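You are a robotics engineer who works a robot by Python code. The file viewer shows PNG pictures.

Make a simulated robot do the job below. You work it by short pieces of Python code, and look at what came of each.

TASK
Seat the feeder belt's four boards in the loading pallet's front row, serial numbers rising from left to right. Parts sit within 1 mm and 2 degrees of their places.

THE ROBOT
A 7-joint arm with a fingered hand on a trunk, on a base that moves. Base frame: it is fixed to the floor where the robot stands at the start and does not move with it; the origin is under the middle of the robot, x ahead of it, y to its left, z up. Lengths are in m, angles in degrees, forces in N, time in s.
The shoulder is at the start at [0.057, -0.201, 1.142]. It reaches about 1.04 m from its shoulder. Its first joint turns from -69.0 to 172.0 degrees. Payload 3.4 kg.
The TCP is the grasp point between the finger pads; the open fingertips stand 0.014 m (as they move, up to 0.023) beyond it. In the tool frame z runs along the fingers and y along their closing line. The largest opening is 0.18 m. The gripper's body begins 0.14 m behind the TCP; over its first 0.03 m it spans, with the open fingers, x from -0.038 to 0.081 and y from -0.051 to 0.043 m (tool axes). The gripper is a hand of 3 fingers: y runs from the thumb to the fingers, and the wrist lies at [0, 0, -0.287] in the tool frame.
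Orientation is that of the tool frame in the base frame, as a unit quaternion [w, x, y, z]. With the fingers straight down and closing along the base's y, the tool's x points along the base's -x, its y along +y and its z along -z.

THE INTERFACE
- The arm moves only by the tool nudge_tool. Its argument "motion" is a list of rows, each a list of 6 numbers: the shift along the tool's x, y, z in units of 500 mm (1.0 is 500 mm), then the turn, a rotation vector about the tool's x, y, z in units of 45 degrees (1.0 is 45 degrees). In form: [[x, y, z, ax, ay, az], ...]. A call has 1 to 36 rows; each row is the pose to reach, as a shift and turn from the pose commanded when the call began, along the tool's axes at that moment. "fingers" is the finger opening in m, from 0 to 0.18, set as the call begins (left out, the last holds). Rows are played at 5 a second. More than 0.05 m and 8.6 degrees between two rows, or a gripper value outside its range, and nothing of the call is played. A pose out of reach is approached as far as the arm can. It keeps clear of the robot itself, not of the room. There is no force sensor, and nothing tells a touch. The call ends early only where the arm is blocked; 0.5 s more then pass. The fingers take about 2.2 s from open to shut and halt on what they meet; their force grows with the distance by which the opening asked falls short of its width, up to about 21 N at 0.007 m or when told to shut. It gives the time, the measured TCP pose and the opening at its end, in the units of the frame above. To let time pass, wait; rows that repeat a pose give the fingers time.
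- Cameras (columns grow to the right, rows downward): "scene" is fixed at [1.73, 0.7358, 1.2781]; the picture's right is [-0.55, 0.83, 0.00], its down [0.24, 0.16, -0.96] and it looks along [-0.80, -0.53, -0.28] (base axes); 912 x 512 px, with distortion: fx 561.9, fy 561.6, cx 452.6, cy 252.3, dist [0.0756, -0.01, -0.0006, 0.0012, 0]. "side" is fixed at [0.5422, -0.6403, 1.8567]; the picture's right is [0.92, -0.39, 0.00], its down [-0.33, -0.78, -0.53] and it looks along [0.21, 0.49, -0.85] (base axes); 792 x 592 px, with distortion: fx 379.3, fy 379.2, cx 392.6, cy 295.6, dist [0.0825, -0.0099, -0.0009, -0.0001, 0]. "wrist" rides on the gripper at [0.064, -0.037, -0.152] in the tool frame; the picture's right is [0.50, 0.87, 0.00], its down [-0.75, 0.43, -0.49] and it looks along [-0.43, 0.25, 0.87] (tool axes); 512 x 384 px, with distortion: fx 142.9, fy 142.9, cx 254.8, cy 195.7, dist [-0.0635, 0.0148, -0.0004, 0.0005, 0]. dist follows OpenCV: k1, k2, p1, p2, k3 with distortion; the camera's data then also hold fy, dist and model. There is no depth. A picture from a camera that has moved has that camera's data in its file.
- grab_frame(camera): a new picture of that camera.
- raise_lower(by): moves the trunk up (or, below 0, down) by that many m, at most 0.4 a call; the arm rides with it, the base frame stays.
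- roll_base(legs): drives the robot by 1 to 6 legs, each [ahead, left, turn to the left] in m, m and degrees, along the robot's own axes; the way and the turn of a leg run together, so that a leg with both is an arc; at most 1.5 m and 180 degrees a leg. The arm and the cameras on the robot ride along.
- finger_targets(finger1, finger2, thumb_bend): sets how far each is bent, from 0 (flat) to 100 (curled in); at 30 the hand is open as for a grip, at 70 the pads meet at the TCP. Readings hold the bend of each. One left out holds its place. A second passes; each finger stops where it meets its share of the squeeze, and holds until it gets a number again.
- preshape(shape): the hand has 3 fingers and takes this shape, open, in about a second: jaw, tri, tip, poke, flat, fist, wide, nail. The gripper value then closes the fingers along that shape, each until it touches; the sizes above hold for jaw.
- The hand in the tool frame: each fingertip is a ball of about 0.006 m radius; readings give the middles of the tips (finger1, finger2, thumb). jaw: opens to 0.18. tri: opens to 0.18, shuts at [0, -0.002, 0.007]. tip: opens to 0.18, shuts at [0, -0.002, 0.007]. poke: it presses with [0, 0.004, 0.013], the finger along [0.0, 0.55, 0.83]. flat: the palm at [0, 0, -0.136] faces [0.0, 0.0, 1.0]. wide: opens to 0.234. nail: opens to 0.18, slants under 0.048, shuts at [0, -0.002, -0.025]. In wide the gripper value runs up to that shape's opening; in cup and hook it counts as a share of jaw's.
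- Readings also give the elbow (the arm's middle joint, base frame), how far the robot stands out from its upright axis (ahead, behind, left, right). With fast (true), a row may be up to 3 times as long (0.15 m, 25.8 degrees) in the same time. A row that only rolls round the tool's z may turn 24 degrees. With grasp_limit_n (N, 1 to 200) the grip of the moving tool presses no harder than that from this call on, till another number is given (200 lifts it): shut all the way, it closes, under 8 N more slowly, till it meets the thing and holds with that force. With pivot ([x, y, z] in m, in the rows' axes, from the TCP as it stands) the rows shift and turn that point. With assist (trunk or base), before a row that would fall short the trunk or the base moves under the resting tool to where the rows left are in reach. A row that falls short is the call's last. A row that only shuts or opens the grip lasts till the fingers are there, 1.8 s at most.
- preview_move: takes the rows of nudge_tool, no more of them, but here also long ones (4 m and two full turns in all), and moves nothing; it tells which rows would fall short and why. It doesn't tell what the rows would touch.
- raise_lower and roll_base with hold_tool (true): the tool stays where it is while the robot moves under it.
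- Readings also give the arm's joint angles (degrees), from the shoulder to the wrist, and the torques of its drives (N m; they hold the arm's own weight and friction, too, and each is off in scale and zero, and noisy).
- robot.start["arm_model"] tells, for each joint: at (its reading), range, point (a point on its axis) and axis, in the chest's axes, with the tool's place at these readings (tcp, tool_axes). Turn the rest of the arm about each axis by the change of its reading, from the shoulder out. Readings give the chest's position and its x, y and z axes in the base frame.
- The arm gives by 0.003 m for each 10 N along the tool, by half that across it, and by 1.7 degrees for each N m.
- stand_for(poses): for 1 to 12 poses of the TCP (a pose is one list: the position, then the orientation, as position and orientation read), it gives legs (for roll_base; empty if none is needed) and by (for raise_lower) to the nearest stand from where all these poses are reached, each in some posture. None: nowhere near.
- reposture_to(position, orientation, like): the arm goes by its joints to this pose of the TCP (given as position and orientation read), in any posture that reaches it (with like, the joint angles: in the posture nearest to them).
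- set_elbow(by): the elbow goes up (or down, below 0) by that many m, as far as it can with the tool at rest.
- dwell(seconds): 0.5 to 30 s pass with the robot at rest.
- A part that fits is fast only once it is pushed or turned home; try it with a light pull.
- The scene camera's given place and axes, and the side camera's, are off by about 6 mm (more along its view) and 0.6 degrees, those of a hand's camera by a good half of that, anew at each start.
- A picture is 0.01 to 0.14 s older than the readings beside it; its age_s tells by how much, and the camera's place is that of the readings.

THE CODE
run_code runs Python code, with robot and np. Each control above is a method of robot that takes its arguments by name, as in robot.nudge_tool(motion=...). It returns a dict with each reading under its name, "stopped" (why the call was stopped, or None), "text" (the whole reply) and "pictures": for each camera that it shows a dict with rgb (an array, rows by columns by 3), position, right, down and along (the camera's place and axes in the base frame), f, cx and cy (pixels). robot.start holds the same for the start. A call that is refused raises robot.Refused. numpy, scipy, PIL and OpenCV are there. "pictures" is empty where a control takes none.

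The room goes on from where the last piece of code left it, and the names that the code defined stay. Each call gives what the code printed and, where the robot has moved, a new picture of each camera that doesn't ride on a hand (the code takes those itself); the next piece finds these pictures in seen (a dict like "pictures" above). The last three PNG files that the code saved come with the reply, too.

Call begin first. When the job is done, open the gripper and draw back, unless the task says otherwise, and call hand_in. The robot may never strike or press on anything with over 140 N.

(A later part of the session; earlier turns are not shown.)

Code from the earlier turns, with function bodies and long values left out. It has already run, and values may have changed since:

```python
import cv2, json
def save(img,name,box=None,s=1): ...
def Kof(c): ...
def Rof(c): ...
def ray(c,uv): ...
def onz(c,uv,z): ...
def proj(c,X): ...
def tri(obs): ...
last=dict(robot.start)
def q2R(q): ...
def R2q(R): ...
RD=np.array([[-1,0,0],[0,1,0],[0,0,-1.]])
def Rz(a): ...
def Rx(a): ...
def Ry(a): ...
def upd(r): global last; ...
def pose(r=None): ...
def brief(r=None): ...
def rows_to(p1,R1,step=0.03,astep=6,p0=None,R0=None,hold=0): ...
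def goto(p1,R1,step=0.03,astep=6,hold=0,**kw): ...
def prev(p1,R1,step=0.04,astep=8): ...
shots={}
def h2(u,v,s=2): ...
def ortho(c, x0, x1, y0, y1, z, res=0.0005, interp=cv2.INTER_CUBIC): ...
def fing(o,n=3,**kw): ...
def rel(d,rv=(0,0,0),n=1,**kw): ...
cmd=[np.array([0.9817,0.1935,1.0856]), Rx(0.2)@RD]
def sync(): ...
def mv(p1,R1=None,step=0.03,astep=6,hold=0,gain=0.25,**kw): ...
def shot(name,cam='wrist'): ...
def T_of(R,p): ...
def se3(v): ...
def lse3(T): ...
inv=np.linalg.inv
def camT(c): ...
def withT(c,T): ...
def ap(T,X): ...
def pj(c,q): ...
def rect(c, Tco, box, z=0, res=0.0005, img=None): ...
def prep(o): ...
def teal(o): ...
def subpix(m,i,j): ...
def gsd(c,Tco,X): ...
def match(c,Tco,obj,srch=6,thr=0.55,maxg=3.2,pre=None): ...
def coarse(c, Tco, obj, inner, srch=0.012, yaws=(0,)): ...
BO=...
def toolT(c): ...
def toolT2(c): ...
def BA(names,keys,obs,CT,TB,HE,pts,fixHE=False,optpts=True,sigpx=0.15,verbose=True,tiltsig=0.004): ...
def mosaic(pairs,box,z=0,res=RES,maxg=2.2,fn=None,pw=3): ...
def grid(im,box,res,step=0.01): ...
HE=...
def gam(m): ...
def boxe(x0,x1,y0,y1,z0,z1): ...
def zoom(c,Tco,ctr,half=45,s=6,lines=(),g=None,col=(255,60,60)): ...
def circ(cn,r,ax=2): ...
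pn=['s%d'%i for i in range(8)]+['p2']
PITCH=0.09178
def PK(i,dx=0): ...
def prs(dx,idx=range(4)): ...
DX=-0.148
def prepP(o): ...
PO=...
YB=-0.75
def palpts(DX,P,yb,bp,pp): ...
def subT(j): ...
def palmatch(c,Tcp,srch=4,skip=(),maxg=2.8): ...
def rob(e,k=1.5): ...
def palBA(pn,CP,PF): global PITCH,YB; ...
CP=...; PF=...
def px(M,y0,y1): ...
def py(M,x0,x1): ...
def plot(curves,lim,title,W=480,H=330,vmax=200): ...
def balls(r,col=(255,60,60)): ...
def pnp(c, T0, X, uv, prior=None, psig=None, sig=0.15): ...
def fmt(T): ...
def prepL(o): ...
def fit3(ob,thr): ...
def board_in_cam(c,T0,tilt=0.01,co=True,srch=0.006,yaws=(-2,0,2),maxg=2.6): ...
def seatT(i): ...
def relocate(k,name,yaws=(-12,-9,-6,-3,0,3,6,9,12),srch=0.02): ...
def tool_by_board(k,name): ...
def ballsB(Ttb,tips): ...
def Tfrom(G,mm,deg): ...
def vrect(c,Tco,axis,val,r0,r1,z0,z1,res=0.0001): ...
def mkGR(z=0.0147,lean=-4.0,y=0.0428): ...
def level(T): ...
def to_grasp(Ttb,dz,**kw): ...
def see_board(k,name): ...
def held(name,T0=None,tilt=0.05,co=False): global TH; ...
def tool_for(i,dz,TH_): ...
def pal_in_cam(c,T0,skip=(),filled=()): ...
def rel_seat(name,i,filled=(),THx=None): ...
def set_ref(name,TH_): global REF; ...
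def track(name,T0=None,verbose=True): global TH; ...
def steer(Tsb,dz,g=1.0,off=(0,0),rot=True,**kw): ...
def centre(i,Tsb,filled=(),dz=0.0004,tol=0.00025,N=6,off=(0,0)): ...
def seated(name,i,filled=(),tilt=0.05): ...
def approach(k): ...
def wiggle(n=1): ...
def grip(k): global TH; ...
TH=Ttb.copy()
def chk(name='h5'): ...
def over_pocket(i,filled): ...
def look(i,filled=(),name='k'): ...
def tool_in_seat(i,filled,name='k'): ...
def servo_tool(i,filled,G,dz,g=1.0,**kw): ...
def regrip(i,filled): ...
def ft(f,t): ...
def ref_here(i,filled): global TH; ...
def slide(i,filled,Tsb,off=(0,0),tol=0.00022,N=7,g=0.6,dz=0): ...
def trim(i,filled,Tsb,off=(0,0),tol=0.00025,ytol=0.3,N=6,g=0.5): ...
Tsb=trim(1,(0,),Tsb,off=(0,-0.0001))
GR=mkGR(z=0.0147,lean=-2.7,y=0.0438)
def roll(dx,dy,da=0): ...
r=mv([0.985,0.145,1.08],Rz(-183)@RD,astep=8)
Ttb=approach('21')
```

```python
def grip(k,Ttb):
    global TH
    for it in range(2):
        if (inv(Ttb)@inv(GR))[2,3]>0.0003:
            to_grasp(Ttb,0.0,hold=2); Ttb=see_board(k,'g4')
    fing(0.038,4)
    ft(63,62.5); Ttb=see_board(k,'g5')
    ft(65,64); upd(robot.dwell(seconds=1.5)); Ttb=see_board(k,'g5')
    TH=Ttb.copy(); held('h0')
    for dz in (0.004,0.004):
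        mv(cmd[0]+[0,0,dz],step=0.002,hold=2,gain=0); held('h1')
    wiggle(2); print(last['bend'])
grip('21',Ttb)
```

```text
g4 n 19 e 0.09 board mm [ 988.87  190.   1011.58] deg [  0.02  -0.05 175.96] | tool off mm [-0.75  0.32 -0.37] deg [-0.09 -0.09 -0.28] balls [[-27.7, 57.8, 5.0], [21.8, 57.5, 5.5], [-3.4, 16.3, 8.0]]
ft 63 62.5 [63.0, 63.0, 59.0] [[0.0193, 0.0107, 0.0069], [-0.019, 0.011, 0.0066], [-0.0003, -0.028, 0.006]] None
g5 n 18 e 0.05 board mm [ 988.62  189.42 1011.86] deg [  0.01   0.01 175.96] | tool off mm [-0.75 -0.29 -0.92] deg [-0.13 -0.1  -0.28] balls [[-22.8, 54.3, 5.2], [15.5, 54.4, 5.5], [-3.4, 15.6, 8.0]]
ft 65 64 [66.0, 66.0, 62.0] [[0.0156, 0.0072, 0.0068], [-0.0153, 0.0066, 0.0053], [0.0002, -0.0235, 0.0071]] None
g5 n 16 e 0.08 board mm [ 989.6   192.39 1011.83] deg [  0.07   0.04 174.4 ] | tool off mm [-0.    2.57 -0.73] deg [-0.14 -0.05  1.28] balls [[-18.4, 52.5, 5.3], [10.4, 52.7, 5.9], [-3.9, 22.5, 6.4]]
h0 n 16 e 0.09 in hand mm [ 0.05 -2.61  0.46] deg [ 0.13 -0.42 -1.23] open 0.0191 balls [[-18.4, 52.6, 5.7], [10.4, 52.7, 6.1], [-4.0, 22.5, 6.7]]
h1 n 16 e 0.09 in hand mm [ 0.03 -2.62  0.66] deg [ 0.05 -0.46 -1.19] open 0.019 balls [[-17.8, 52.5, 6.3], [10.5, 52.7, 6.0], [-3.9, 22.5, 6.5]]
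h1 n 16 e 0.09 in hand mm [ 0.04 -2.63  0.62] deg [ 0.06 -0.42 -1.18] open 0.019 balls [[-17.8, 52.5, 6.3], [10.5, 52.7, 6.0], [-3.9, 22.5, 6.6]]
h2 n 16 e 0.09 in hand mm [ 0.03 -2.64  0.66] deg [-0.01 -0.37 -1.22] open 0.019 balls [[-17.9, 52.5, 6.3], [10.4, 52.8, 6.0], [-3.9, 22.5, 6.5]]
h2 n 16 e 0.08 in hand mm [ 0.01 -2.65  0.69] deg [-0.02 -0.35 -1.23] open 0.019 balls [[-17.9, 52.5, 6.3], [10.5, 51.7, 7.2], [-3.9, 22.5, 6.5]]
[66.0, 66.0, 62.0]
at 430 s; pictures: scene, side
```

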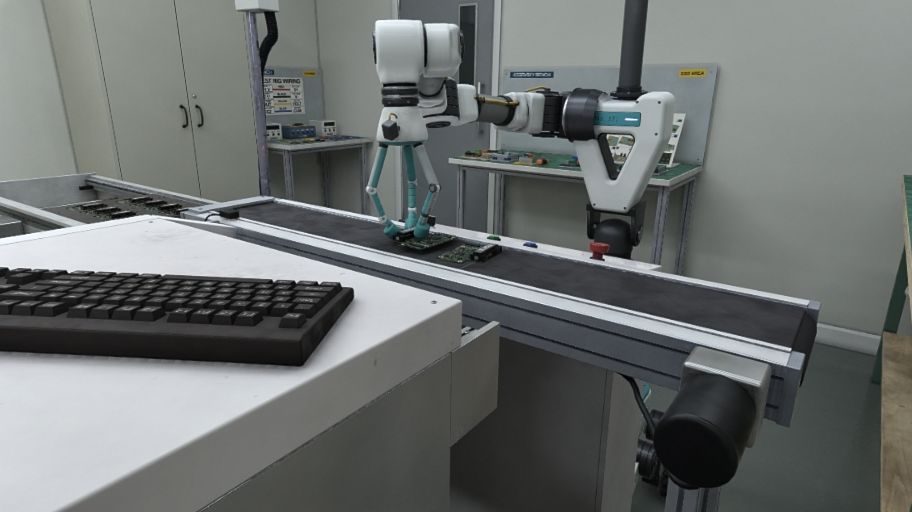

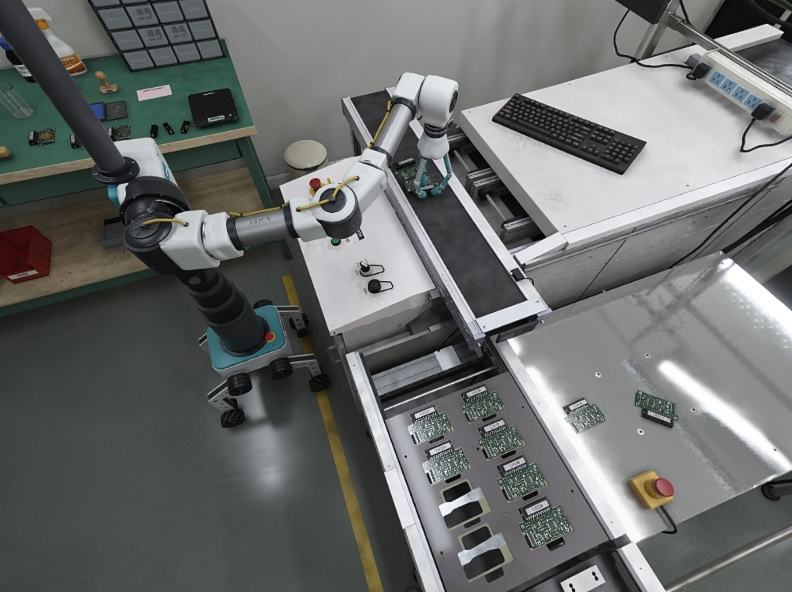

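```python
set_ref('h2',TH)
mv([cmd[0][0],cmd[0][1]-0.01,1.07],step=0.008); chk()
mv([0.975,0.03,1.07],step=0.015); chk()
for k in range(2):
    r=mv([0.975,0.03,1.07],Rz(91.5)@cmd[1],astep=5); brief(); held('h3')
    assert not r.get('bad')
mv([0.98,0.03,1.05],step=0.008,hold=2); held('h3'); shot('h3'); track('h3')
save(zoom(shots['h3'],inv(HE),[0,-0.02,0],70,6),'a.png')
```

```text
in hand since ref mm [-0.01  0.01 -0.04] deg [0.04 0.13 0.05] n 18 e 0.04
  in hand since ref mm [-0.04  0.   -0.02] deg [0.06 0.1  0.03] n 18 e 0.07
t 438.6 p [0.9739 0.0304 1.0696] rot [ -2.67  -0.29 -92.18] open 0.0187 stop None elbow [0.6411, -0.0695, 1.2598] J [109.1, 26.1, -85.1, 58.6, 96.2, -108.2, 36.1]
h3 n 15 e 0.15 in hand mm [-0.14 -2.69  1.17] deg [-0.18 -0.09 -1.37] open 0.0187 balls [[-17.9, 52.4, 5.9], [10.5, 51.8, 6.9], [-3.9, 22.6, 6.1]]
t 442.9 p [0.9743 0.0284 1.0696] rot [-2.64 -0.01 -0.57] open 0.0186 stop None elbow [0.6419, -0.0818, 1.2464] J [106.5, 27.7, -80.2, 64.4, 90.1, -109.3, -52.4]
h3 n 19 e 0.05 in hand mm [-0.05 -2.77  1.08] deg [-0.41 -0.32 -1.27] open 0.0186 balls [[-17.8, 52.5, 6.2], [10.5, 51.8, 7.1], [-3.9, 22.6, 6.3]]
h3 n 19 e 0.07 in hand mm [-0.09 -2.8   1.19] deg [-0.59  0.16 -1.29] open 0.0186 balls [[-17.9, 52.5, 6.1], [10.4, 51.8, 7.3], [-3.9, 22.6, 6.2]]
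  in hand since ref mm [-0.06 -0.14  0.26] deg [-0.4   0.22  0.03] n 16 e 0.10
at 444 s; pictures: scene, side, a.png
```

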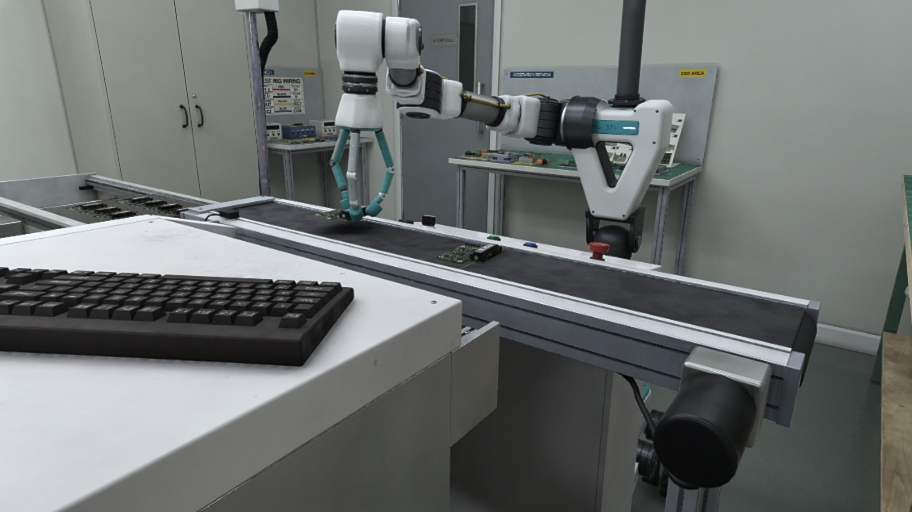

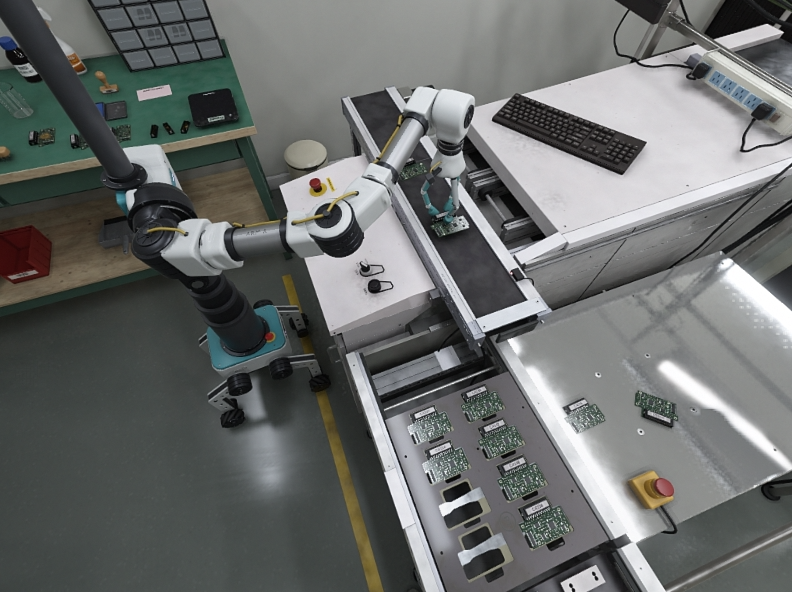

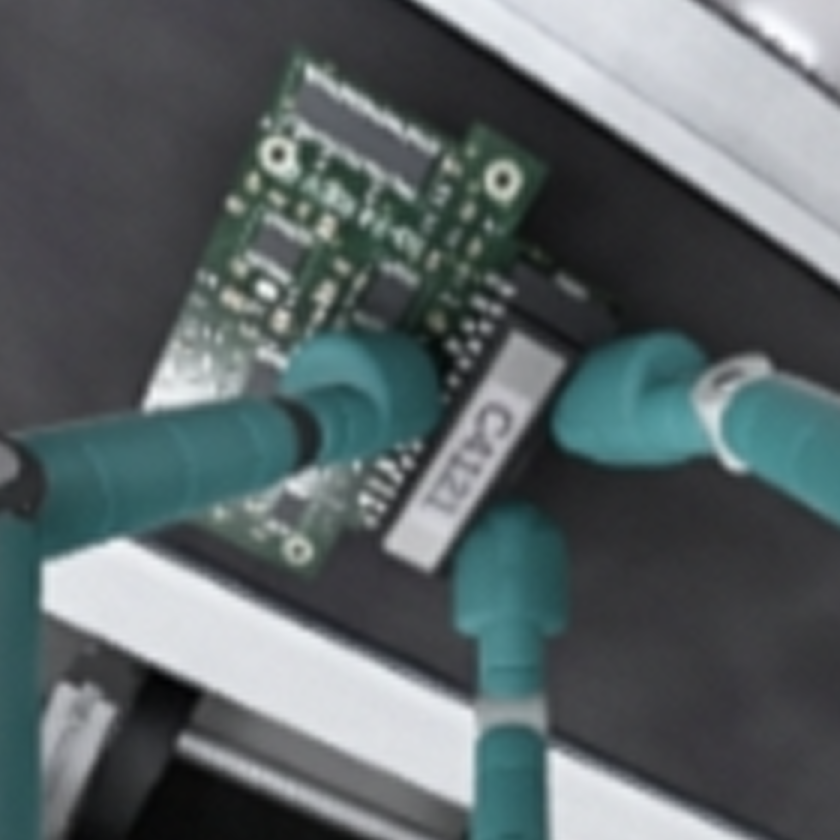

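```python
held('h3'); set_ref('h3',TH)
mv([0.97,0.0,1.075],step=0.01)
roll(0,-0.25); chk()
mv([0.95,-0.32,1.075],step=0.02); chk()
def over_pocket(i,filled):
    r=mv([0.85,-0.46,1.07],step=0.02); chk()
    Tt=tool_for(i,0.02,TH)
    mv([0.75,Tt[1,3],0.94],Tt[:3,:3],step=0.02); chk(); brief()
    mv(Tt[:3,3],Tt[:3,:3],step=0.015,hold=2); brief()
    Tsb=look(i,filled)
    steer(Tsb,0.010,g=0.7); Tsb=look(i,filled)
    steer(Tsb,0.0055,g=0.5); Tsb=look(i,filled)
    return Tsb
Tsb=over_pocket(2,(0,1))
rel_seat('k',2,(0,1))
save(shots['k']['rgb'],'a.png',None,2)
```

```text
h3 n 19 e 0.07 in hand mm [-0.09 -2.8   1.18] deg [-0.58  0.14 -1.29] open 0.0186 balls [[-17.9, 52.5, 6.2], [10.4, 51.8, 7.3], [-3.9, 22.6, 6.2]]
base [0.2496, 0.0184, -0.3] tcp [0.9669, -0.2532, 1.0751] chest [0.2806, 0.013, 1.1728]
  in hand since ref mm [ 0.39  0.15 -0.18] deg [ 0.4  -0.6   0.57] n 19 e 0.08
  in hand since ref mm [ 0.41  0.11 -0.01] deg [ 0.42 -0.98  0.56] n 19 e 0.09
  in hand since ref mm [ 0.4   0.16 -0.14] deg [ 0.43 -0.45  0.67] n 18 e 0.09
  in hand since ref mm [ 0.42  0.13 -0.12] deg [ 0.13 -0.17  0.59] n 18 e 0.08
t 458.5 p [ 0.7512 -0.5954  0.941 ] rot [-2.75  0.32 -1.15] open 0.0184 stop None elbow [0.3866, -0.5546, 1.1747] J [94.0, 80.9, -80.0, 93.8, 87.4, -99.5, -76.6]
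t 459.9 p [ 0.7127 -0.5935  0.8825] rot [-2.63 -0.14 -1.14] open 0.0184 stop None elbow [0.3418, -0.5625, 1.1697] J [87.9, 87.6, -82.3, 101.8, 86.9, -91.1, -74.8]
SEAT mm [ 1.73  1.66 20.59] deg [-0.45  0.17  0.17] | hand mm [ 0.47  0.12 -0.19] deg [ 0.2  -0.14  0.66] | tq [9.02, 3.66, 16.06, -1.13]
SEAT mm [-0.34 -1.36  9.89] deg [-0.01 -0.02  0.21] | hand mm [ 0.46  0.14 -0.18] deg [ 0.38 -0.15  0.75] | tq [8.84, 4.62, 15.39, -1.36]
SEAT mm [-1.04  0.32  5.23] deg [ 0.03  0.18 -0.32] | hand mm [ 0.46  0.14 -0.17] deg [ 0.4  -0.17  0.76] | tq [9.02, 4.74, 15.53, -1.71]
  pallet n [ 0  3 10  8  0  0  0 13] e 0.23 PF err mm [-0.58  0.17  0.3 ] deg [ 0.09 -0.08  0.14] sd [0.21 0.07 0.3  0.07 0.07 0.05]
  BOARD vs SEAT mm [-1.04  0.32  5.23] deg [ 0.03  0.18 -0.32]
at 462 s; pictures: scene, side, a.png
```

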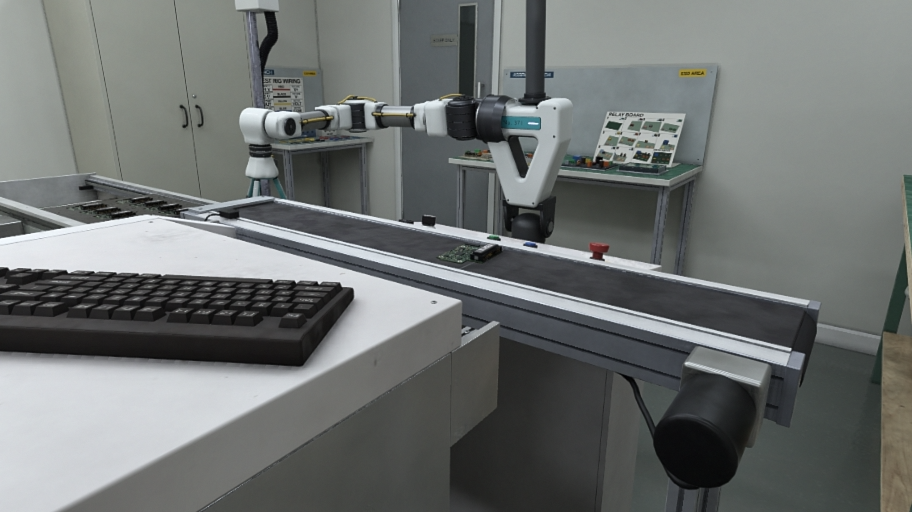

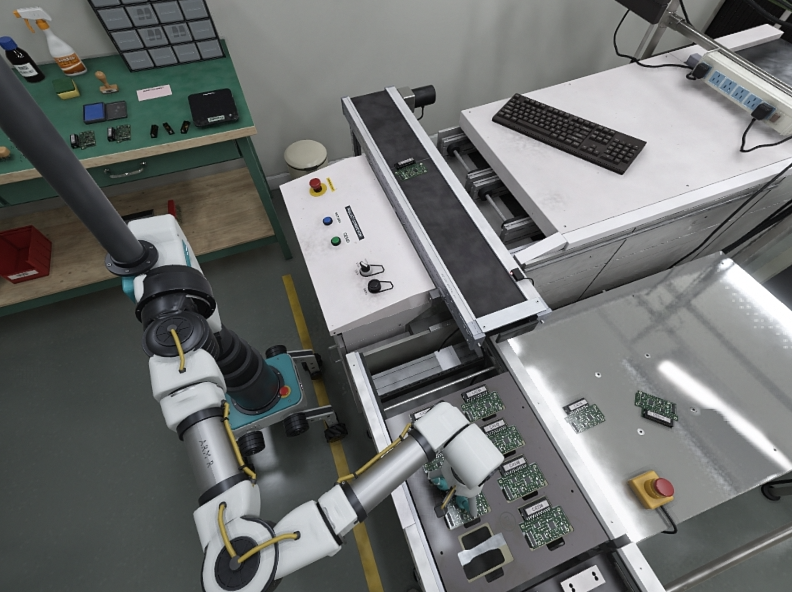

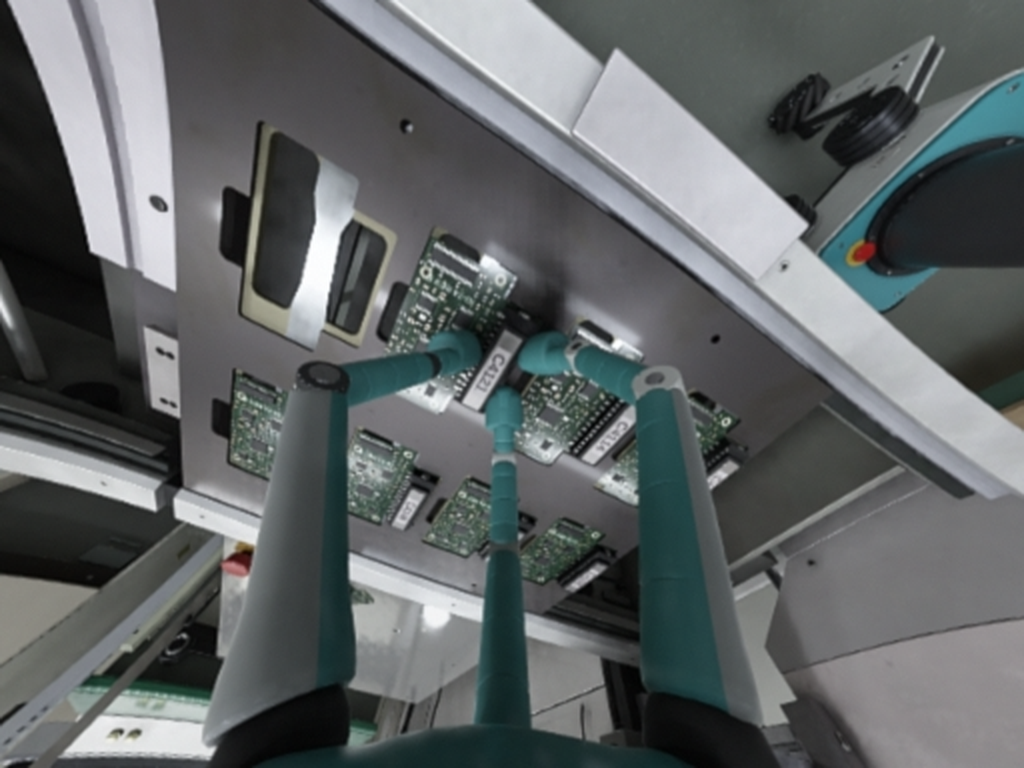

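```python
EX=[]
survey=[(shots[n],inv(CP[n])@PF) for n in pn[:8]]
def add_blob(X0,hp=9):
    X0=np.array(X0,float)
    for it in range(2):
        b=(X0[0]-0.016,X0[0]+0.016,X0[1]-0.016,X0[1]+0.016)
        good=[(c,T) for c,T in survey if gsd(c,T,X0)<2.3 and rect(c,T,b,X0[2])[1].all() and not teal(rect(c,T,b,X0[2])[0]).any()]
        if it==0:
            ob=[]
            for c,T in good:
                g=rect(c,T,b,X0[2],0.00025)[0].mean(2).astype(np.float32); d=cv2.GaussianBlur(g,(0,0),5)/cv2.GaussianBlur(g,(0,0),16); d[:24]=1;d[-24:]=1;d[:,:24]=1;d[:,-24:]=1
                i,j=np.unravel_index(d.argmin(),d.shape); s=subpix(d,i,j)
                if s is not None and d.min()<0.85: ob.append((withT(c,inv(T)),pj(c,ap(T,[b[1]-s[0]*0.00025,b[3]-s[1]*0.00025,X0[2]]))[0]))
            if len(ob)<3: print('skip',X0,len(ob)); return
            X0,e=tri(ob)
    o={'box':b,'hp':hp,'z':X0[2],'prep':prepP,'pts':X0[None].copy(),'tpl':mosaic(good,b,X0[2],fn=prepP,maxg=2.4)[...,0].astype(np.float32)}
    ob=[(withT(c,inv(T)),m[0][1]) for c,T in good for m in [match(c,T,o,4,thr=0.8)] if m]
    X,e=tri(ob); o['p3']=X[None]; print(len(ob),np.round(X*1000,2),np.abs(e).max()); EX.append(o)
for X0 in ([-0.2327,-0.0383,0.001],[-0.2327,-0.238,0.001],[-0.062,0.0065-PITCH,0.001],ap(inv(PF),[0.729,-0.829,0.832])[0],ap(inv(PF),[0.588,-0.501,0.868])[0]): add_blob(X0)
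SEATED={0:se3(np.r_[0,-0.00015,0,0,0,0]),1:se3(np.r_[-0.00005,0.00015,0,0,0,np.radians(-0.47)])}
def pal_in_cam(c,T0,skip=(),filled=()):
    T=T0
    for it,sr in enumerate((10,5,4)):
        X=[];U=[];J=[]
        for j in range(8):
            if j in skip: continue
            ob=BO if j<4 else PO; Ts=subT(j)
            if j>=4 and (j-4) in filled:
                if (j-4) not in SEATED: continue
                ob=BO; Ts=T_of(Rz(YB),[DX,-PITCH*(j-4),0])@SEATED[j-4]
            if gsd(c,T@Ts,np.zeros(3))>3.3: continue
            for a,u,q in match(c,T@Ts,ob,sr,thr=0.65 if ob is BO else 0.8,maxg=2.8):
                X.append(ap(Ts,ob['p3'][a])[0]);U.append(u);J.append(j)
        for ob in EX:
            for a,u,q in match(c,T,ob,sr,thr=0.8,maxg=2.4):
                for rep in range(2): X.append(ob['p3'][a]);U.append(u);J.append(8)
        T,e,sd=pnp(c,T,np.array(X),np.array(U),T0,np.array([.004,.004,.002,.004,.004,.006]))
    return T,np.bincount(J,minlength=9),e,sd
Tsb,_=rel_seat('k',2,(0,1))
```

```text
4 [-232.7   -38.23    1.18] 0.2
skip [-0.2327 -0.238   0.001 ] 2
1 [ -71.94 -119.23  250.21] 0.0
4 [-125.98 -375.75  -26.23] 0.3
1 [-278.32  -57.78   38.8 ] 0.0
  pallet n [ 0  3 11  8  5 12  0 13  6] e 0.18 PF err mm [-0.37  0.2   0.2 ] deg [0.05 0.02 0.07] sd [0.07 0.05 0.15 0.03 0.04 0.02]
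  BOARD vs SEAT mm [-1.03  0.11  4.96] deg [ 0.07  0.08 -0.25]
at 462 s; pictures: none, as the robot has not moved
```

```python
EX=[EX[0],EX[2]]
shots['k2']=shots['k']
for n,fl,sk in (('k2',(0,1),(6,)),('v1',(0,1),()),('v0',(0,),())):
    c=shots[n]; T,m,e,sd=pal_in_cam(c,inv(toolT2(c)@HE)@PF,skip=sk,filled=fl); survey.append((c,T))
add_blob([-0.2327,-0.238,0.001])
Tsb,_=rel_seat('k',2,(0,1))
def lower(i,filled,Tsb,dzs=(0.0035,0.0022,0.0013)):
    Tsb=trim(i,filled,Tsb,tol=0.00035,ytol=0.3)
    for dz in dzs:
        v=lse3(Tsb)
        if v[2]<dz+0.0004: continue
        if np.linalg.norm(v[:2])>0.0006: Tsb=trim(i,filled,Tsb,tol=0.0004,ytol=0.4,N=3); v=lse3(Tsb)
        print('down to',dz)
        mv(cmd[0]+seatT(i)[:3,:3]@np.r_[-0.3*v[:2],0.8*(dz-v[2])],hold=3,gain=0); Tsb=look(i,filled)
    return Tsb
Tsb=lower(2,(0,1),Tsb); print(last['bend'],ballsB(TH,last['fingertips']))
```

```text
3 [-232.38 -237.14    2.3 ] 0.5
  pallet n [ 0  3 11  8  5 12  0 13  6] e 0.19 PF err mm [-0.44  0.19  0.23] deg [0.07 0.05 0.08] sd [0.07 0.05 0.15 0.03 0.04 0.02]
  BOARD vs SEAT mm [-1.01  0.15  4.9 ] deg [ 0.05  0.05 -0.26]
SEAT mm [-1.06 -0.17  4.79] deg [-0.19  0.19 -0.39] | hand mm [ 0.45  0.12 -0.18] deg [ 0.18 -0.08  0.66] | tq [9.55, 4.32, 15.57, -1.27]
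SEAT mm [0.39 0.61 5.23] deg [-0.06  0.22  0.14] | hand mm [ 0.45  0.12 -0.18] deg [ 0.22 -0.07  0.68] | tq [9.33, 4.84, 15.76, -1.28]
SEAT mm [ 0.06 -0.36  5.32] deg [-0.14  0.07  0.08] | hand mm [ 0.47  0.11 -0.19] deg [ 0.14 -0.17  0.64] | tq [9.19, 4.24, 15.73, -1.33]
SEAT mm [-0.06  0.09  4.49] deg [-0.12  0.14  0.12] | hand mm [ 0.46  0.11 -0.19] deg [ 0.16 -0.14  0.65] | tq [9.26, 4.65, 15.75, -1.58]
down to 0.0035
SEAT mm [ 0.36 -0.28  3.73] deg [-0.08  0.15  0.11] | hand mm [ 0.46  0.12 -0.19] deg [ 0.2  -0.13  0.66] | tq [9.41, 4.15, 15.77, -1.23]
down to 0.0022
SEAT mm [0.28 0.33 2.74] deg [-0.07  0.16  0.12] | hand mm [ 0.44  0.13 -0.16] deg [ 0.22 -0.07  0.67] | tq [9.41, 4.83, 15.64, -1.5]
down to 0.0013
SEAT mm [-0.11 -0.73  1.94] deg [-0.13  0.17  0.1 ] | hand mm [ 0.46  0.12 -0.2 ] deg [ 0.16 -0.11  0.65] | tq [9.39, 4.65, 15.71, -1.25]
[66.0, 67.0, 62.0] [[-17.7, 52.7, 6.2], [9.9, 52.7, 7.5], [-4.1, 22.6, 6.4]]
at 468 s; pictures: scene, side
```

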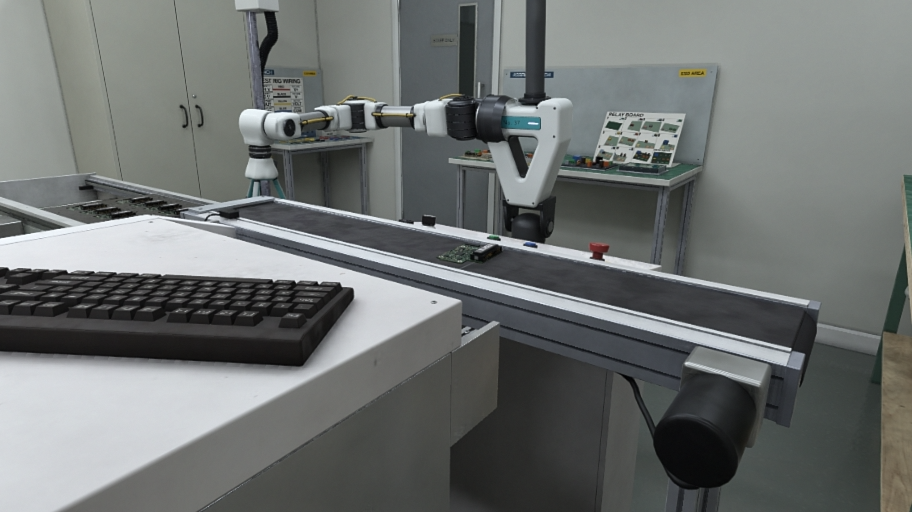

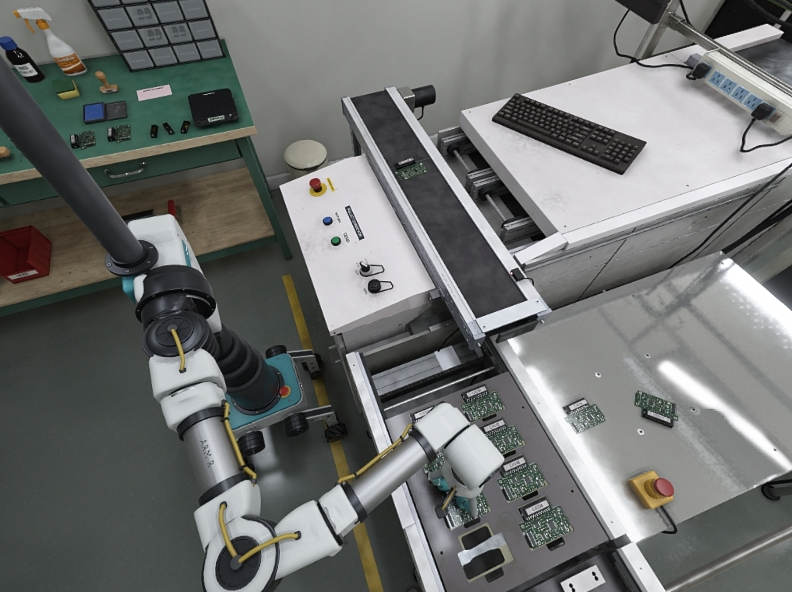

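```python
mv(cmd[0]+seatT(2)[:3,:3]@np.r_[0,0.0003,-0.0003],hold=3,gain=0); Tsb=look(2,(0,1))
Tsb=trim(2,(0,1),Tsb,tol=0.00025,ytol=0.3,g=0.4); print(last['bend'],ballsB(TH,last['fingertips']))
```

```text
SEAT mm [ 0.38 -0.98  1.01] deg [-0.07  0.05  0.08] | hand mm [ 0.45  0.12 -0.15] deg [ 0.18 -0.21  0.62] | tq [9.1, 4.48, 16.05, -1.11]
SEAT mm [0.27 0.15 1.3 ] deg [-0.05  0.16  0.14] | hand mm [ 0.44  0.12 -0.17] deg [ 0.23 -0.09  0.68] | tq [9.44, 4.71, 15.6, -1.34]
SEAT mm [0.26 0.08 1.31] deg [-0.06  0.22  0.14] | hand mm [ 0.45  0.13 -0.18] deg [ 0.23 -0.1   0.68] | tq [9.32, 4.22, 15.86, -1.35]
SEAT mm [0.3  0.13 1.28] deg [-0.08  0.2   0.13] | hand mm [ 0.44  0.13 -0.15] deg [ 0.22 -0.06  0.67] | tq [9.32, 4.3, 15.69, -1.39]
SEAT mm [-0.29  0.65  1.47] deg [ 0.21  0.19 -0.26] | hand mm [ 0.45  0.14 -0.18] deg [ 0.42 -0.12  0.78] | tq [9.44, 4.04, 15.55, -1.35]
SEAT mm [-0.27  0.65  1.46] deg [ 0.23  0.14 -0.25] | hand mm [ 0.45  0.14 -0.18] deg [ 0.43 -0.13  0.78] | tq [9.28, 4.63, 15.89, -1.4]
SEAT mm [0.52 0.42 0.56] deg [0.08 0.3  0.13] | hand mm [ 0.44  0.13 -0.19] deg [ 0.26 -0.03  0.69] | tq [9.29, 4.24, 15.67, -1.29]
[66.0, 67.0, 62.0] [[-17.7, 52.7, 6.1], [9.9, 52.7, 7.4], [-4.1, 22.6, 6.3]]
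at 475 s; pictures: scene, side
```

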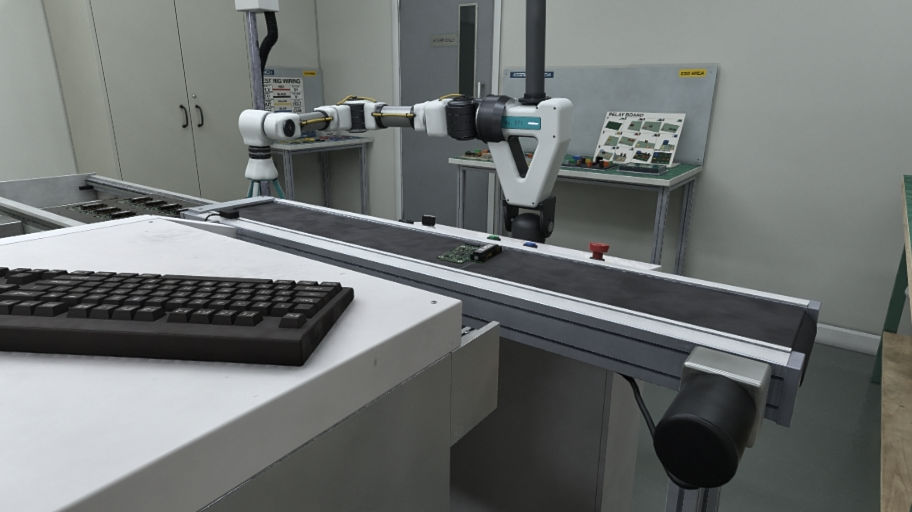

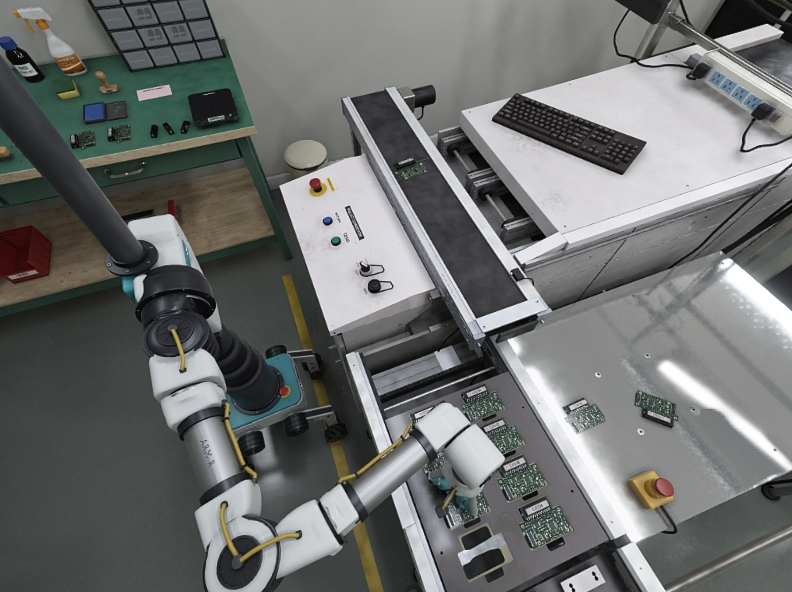

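```python
Tsb=trim(2,(0,1),Tsb,off=(0,-0.0002),tol=0.00036,ytol=0.35,g=0.4,N=8)
def release(i,filled,view):
    fing(0.046,5); print(last['bend'],last['fingertips'],last['joint torques'][:4]); shot('k'); seated('k',i,filled,tilt=0.004)
    mv(cmd[0]+[0,0,0.004],step=0.002,gain=0)
    mv(cmd[0]+[0,0,0.02],step=0.008,gain=0)
    mv(view,RD,fingers=0.14,hold=6); shot('v%d'%i); T=seated('v%d'%i,i,filled)
    save(zoom(shots['v%d'%i],inv(HE),[0.01,0.0,0.04],100,5),'a.png'); return T
v=lse3(Tsb)
if np.linalg.norm(v[:2]-[0,-0.0002])<0.0004: T2=release(2,(0,1),[0.727,-0.612,0.90])
```

```text
SEAT mm [-0.38  0.35  1.77] deg [0.11 0.25 0.13] | hand mm [ 0.45  0.12 -0.17] deg [ 0.25 -0.07  0.67] | tq [9.51, 3.71, 15.76, -1.57]
SEAT mm [0.14 0.03 0.97] deg [0.1  0.23 0.14] | hand mm [ 0.46  0.12 -0.2 ] deg [ 0.26 -0.08  0.68] | tq [9.26, 4.53, 15.67, -1.25]
[60.0, 60.0, 59.0] [[0.0259, 0.0156, 0.0083], [-0.0253, 0.0138, 0.0074], [0.0002, -0.0298, 0.0069]] [9.17, 3.31, 14.91, -1.42]
k pocket 2 n 58 18 BOARD vs SEAT mm [-0.04 -0.4  -0.77] deg [ 0.04 -0.07 -0.74] sd [0.1  0.07 0.34 0.21 0.2  0.11]
v2 pocket 2 n 95 40 BOARD vs SEAT mm [-0.1  -0.36 -0.22] deg [-0.06  0.13 -0.93] sd [0.08 0.04 0.29 0.45 0.32 0.08]
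at 482 s; pictures: scene, side, a.png
```

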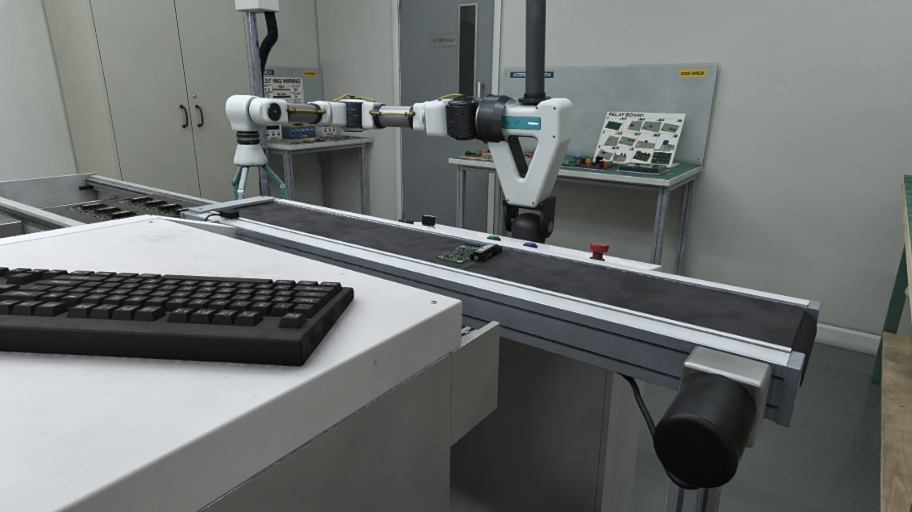

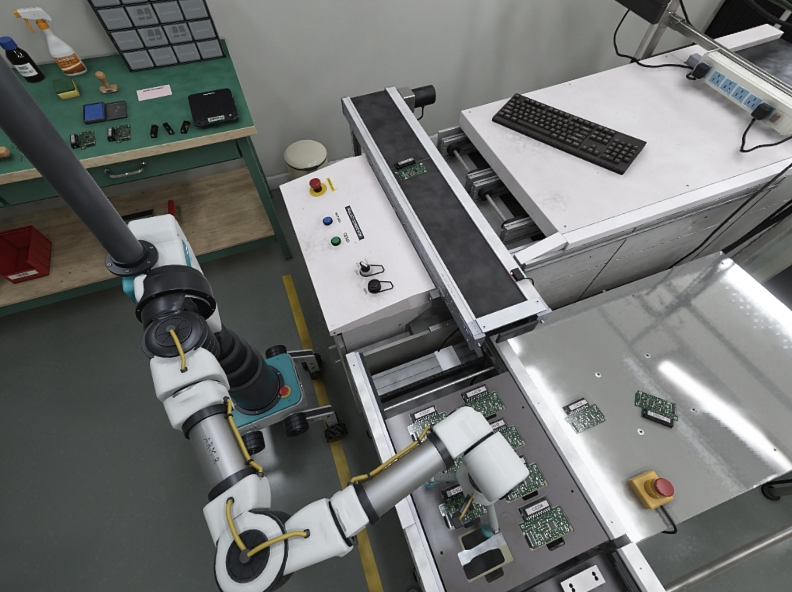

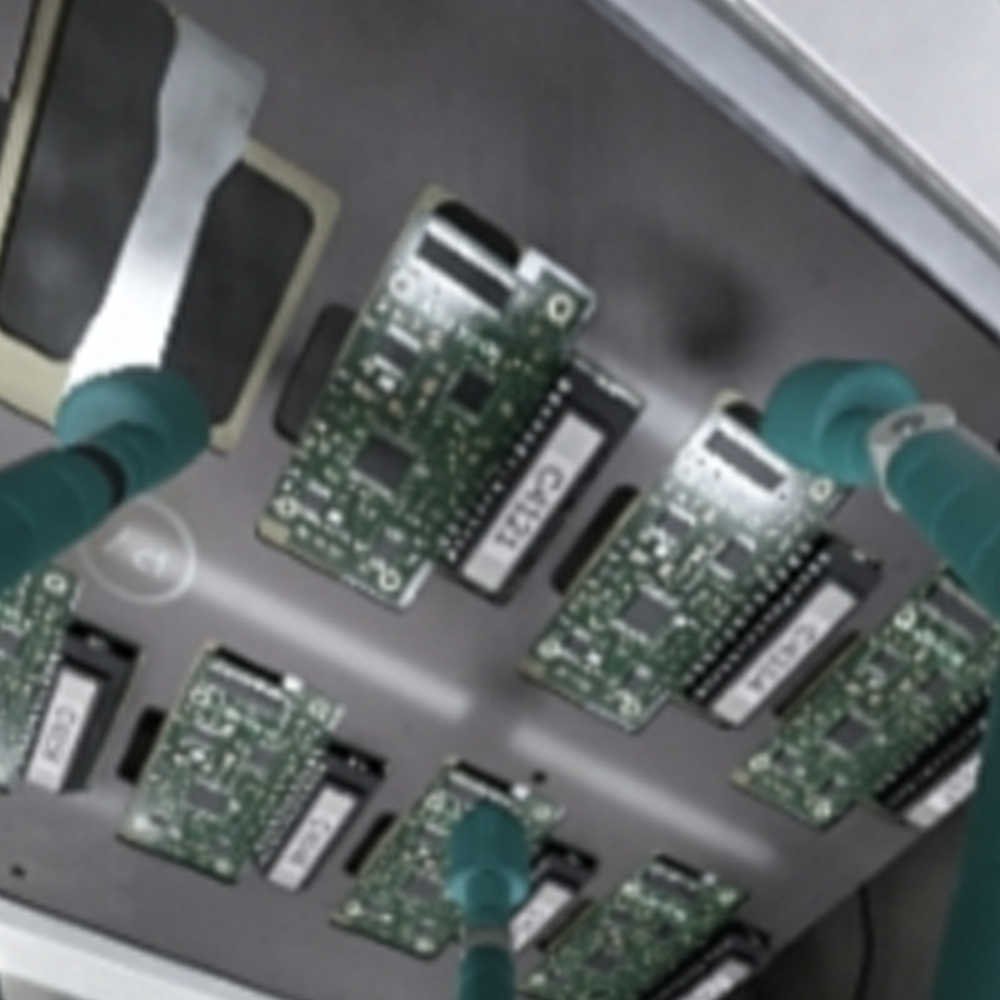

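```python
SEATED[2]=se3(np.r_[-0.0001,-0.00036,0,0,0,np.radians(-0.9)])
mv([0.76,-0.50,1.09],RD,fingers=0.06)
mv([0.88,-0.08,1.10],RD)
roll(0,0.32)
r=mv([0.97,0.30,1.09],RD); brief()
assert not r.get('bad')
relocate('28','r1',yaws=(-2,0,2),srch=0.008)
GR=mkGR(z=0.0149,lean=-3.0,y=0.0438)
Ttb=approach('28'); brief()
save(zoom(shots['g4'],inv(HE),[0,0,0],70,6),'a.png')
```

```text
base [0.2504, 0.3371, 0.0] tcp [0.8815, 0.2369, 1.0985] chest [0.2805, 0.3326, 1.174]
t 496.3 p [0.9689 0.2972 1.0905] rot [ 0.23  0.12 -0.23] open 0.0598 stop None elbow [0.6691, 0.1088, 1.2637] J [107.9, 8.4, -77.0, 56.3, 92.3, -109.1, -40.4]
28 score 0.70 22 0.09 mm [ 990.53  261.81 1010.86] deg [0.14 0.01 2.73]
g1 n 22 e 0.05 board mm [ 990.84  262.39 1011.44] deg [0.15 0.03 2.71] | tool off mm [-0.31 -2.06 39.17] deg [-0.19 -0.04  0.06] balls [[-29.0, 55.0, 45.0], [20.6, 55.4, 45.4], [-3.3, 14.1, 46.9]]
g2 n 21 e 0.08 board mm [ 990.34  262.43 1011.61] deg [ 0.15 -0.04  2.62] | tool off mm [0.13 0.65 7.57] deg [-0.15 -0.02  0.14] balls [[-28.6, 57.6, 13.4], [21.0, 58.1, 13.8], [-2.8, 16.7, 15.3]]
g3 n 21 e 0.07 board mm [ 989.83  262.66 1011.72] deg [ 0.18 -0.1   2.58] | tool off mm [-0.36 -0.3   2.25] deg [-0.17  0.05  0.08] balls [[-29.0, 56.7, 8.1], [20.6, 57.1, 8.5], [-3.3, 15.8, 10.0]]
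g4 n 20 e 0.07 board mm [ 990.31  262.69 1011.84] deg [ 0.18 -0.1   2.59] | tool off mm [ 0.29  0.31 -0.21] deg [-0.2   0.05  0.06] balls [[-28.4, 57.3, 5.7], [21.2, 57.7, 6.0], [-2.6, 16.4, 7.5]]
torque change [ 0.26  0.05 -0.47  0.3  -0.03  0.02  0.05]
t 501.5 p [0.9845 0.3075 1.025 ] rot [-3.1  -0.02  3.44] open 0.0438 stop None elbow [0.6756, 0.1249, 1.2413] J [103.8, 5.9, -82.8, 54.0, 89.9, -103.7, -45.3]
at 502 s; pictures: scene, side, a.png
```

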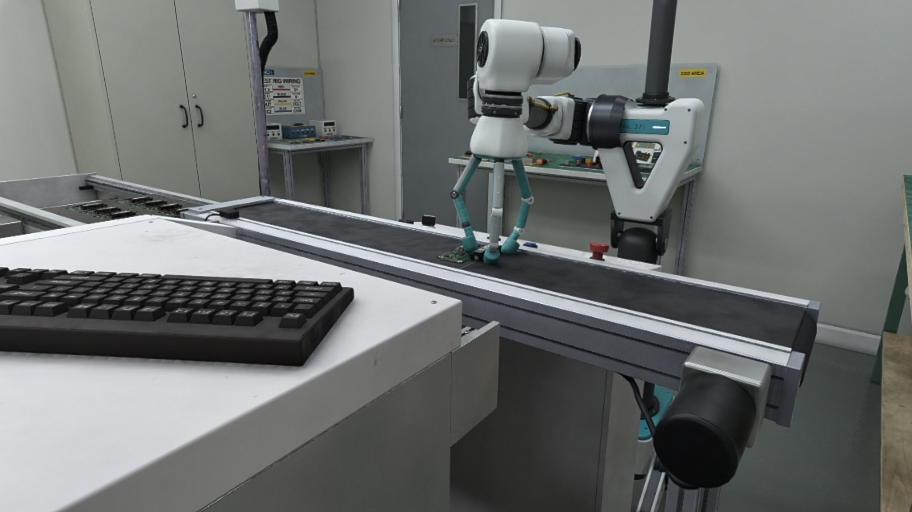

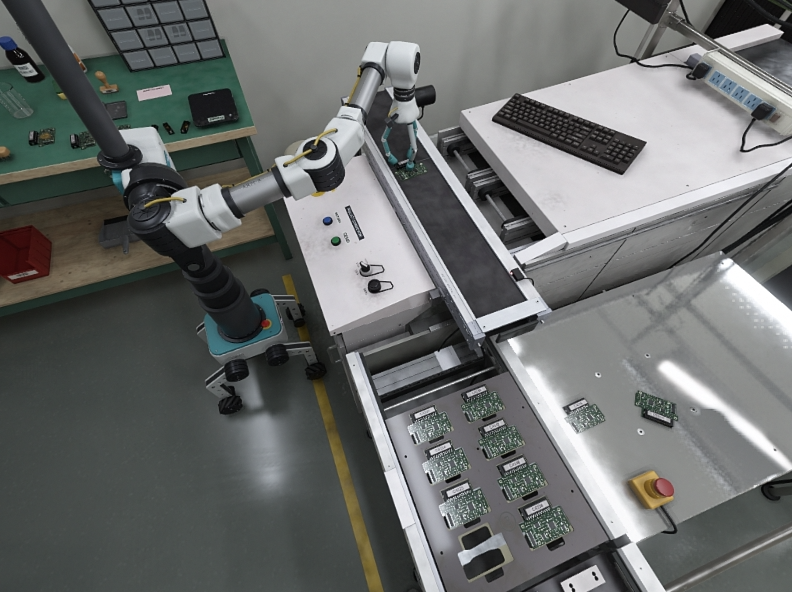

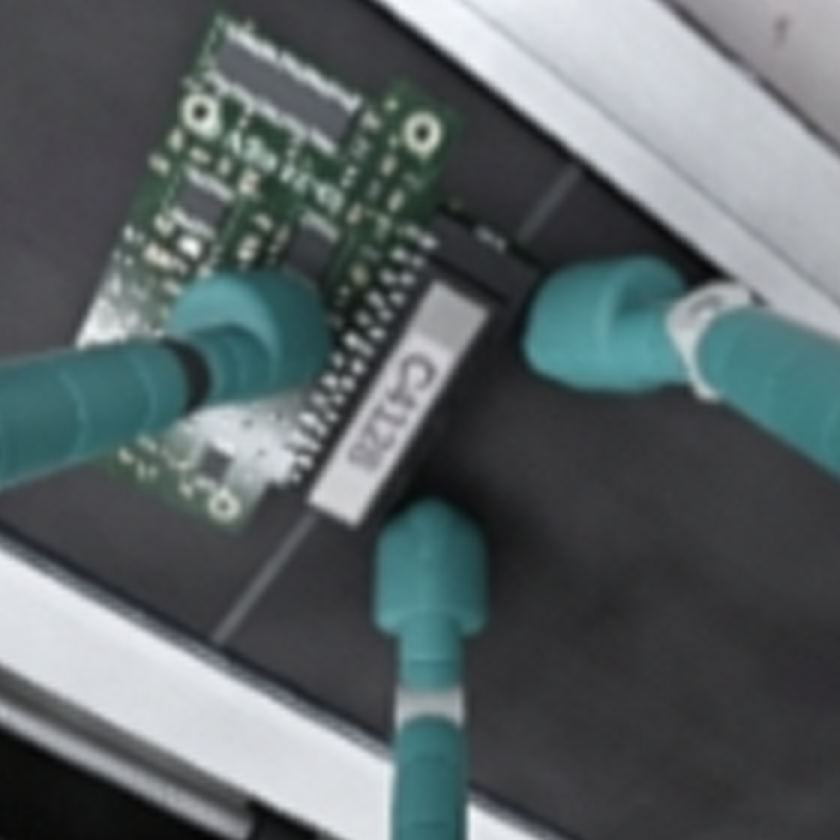

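```python
grip('28',Ttb)
```

```text
ft 63 62.5 [63.0, 63.0, 62.0] [[0.019, 0.0105, 0.0064], [-0.019, 0.0108, 0.007], [-0.0005, -0.0251, 0.0076]] None
g5 n 18 e 0.09 board mm [ 990.33  263.26 1011.83] deg [ 0.15 -0.1   2.51] | tool off mm [ 0.23 -0.29 -0.12] deg [-0.13  0.    0.14] balls [[-21.9, 54.0, 6.5], [16.1, 54.3, 5.9], [-2.3, 18.4, 7.3]]
ft 65 64 [65.0, 65.0, 63.0] [[0.0143, 0.009, 0.007], [-0.0143, 0.0097, 0.0072], [-0.0001, -0.0205, 0.0071]] None
g5 n 19 e 0.06 board mm [ 990.33  263.28 1012.66] deg [ 0.04 -0.03  2.58] | tool off mm [ 0.21 -0.24 -0.96] deg [-0.02  0.    0.07] balls [[-17.2, 52.5, 5.3], [11.4, 53.2, 5.0], [-2.7, 23.0, 6.7]]
h0 n 18 e 0.05 in hand mm [-0.16  0.2   0.9 ] deg [-0.92 -0.31 -0.14] open 0.0186 balls [[-17.2, 52.4, 6.3], [11.4, 53.2, 5.9], [-2.8, 23.0, 7.2]]
h1 n 19 e 0.04 in hand mm [-0.15  0.21  1.05] deg [-1.02 -0.21 -0.07] open 0.0186 balls [[-17.2, 52.4, 6.2], [10.6, 51.9, 5.8], [-2.8, 23.0, 7.1]]
h1 n 19 e 0.06 in hand mm [-0.07  0.26  1.12] deg [-0.8  -0.24  0.14] open 0.0185 balls [[-17.1, 52.5, 5.9], [10.7, 51.9, 5.6], [-2.8, 22.9, 6.9]]
h2 n 19 e 0.06 in hand mm [-0.05  0.25  1.15] deg [-0.88 -0.27  0.14] open 0.0185 balls [[-17.1, 52.5, 6.0], [10.7, 51.9, 5.6], [-2.8, 22.9, 6.9]]
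h2 n 19 e 0.06 in hand mm [-0.04  0.25  1.17] deg [-0.87 -0.24  0.16] open 0.0185 balls [[-17.1, 52.5, 6.0], [10.7, 51.9, 5.6], [-2.8, 22.9, 6.9]]
[65.0, 65.0, 63.0]
at 521 s; pictures: scene, side
```

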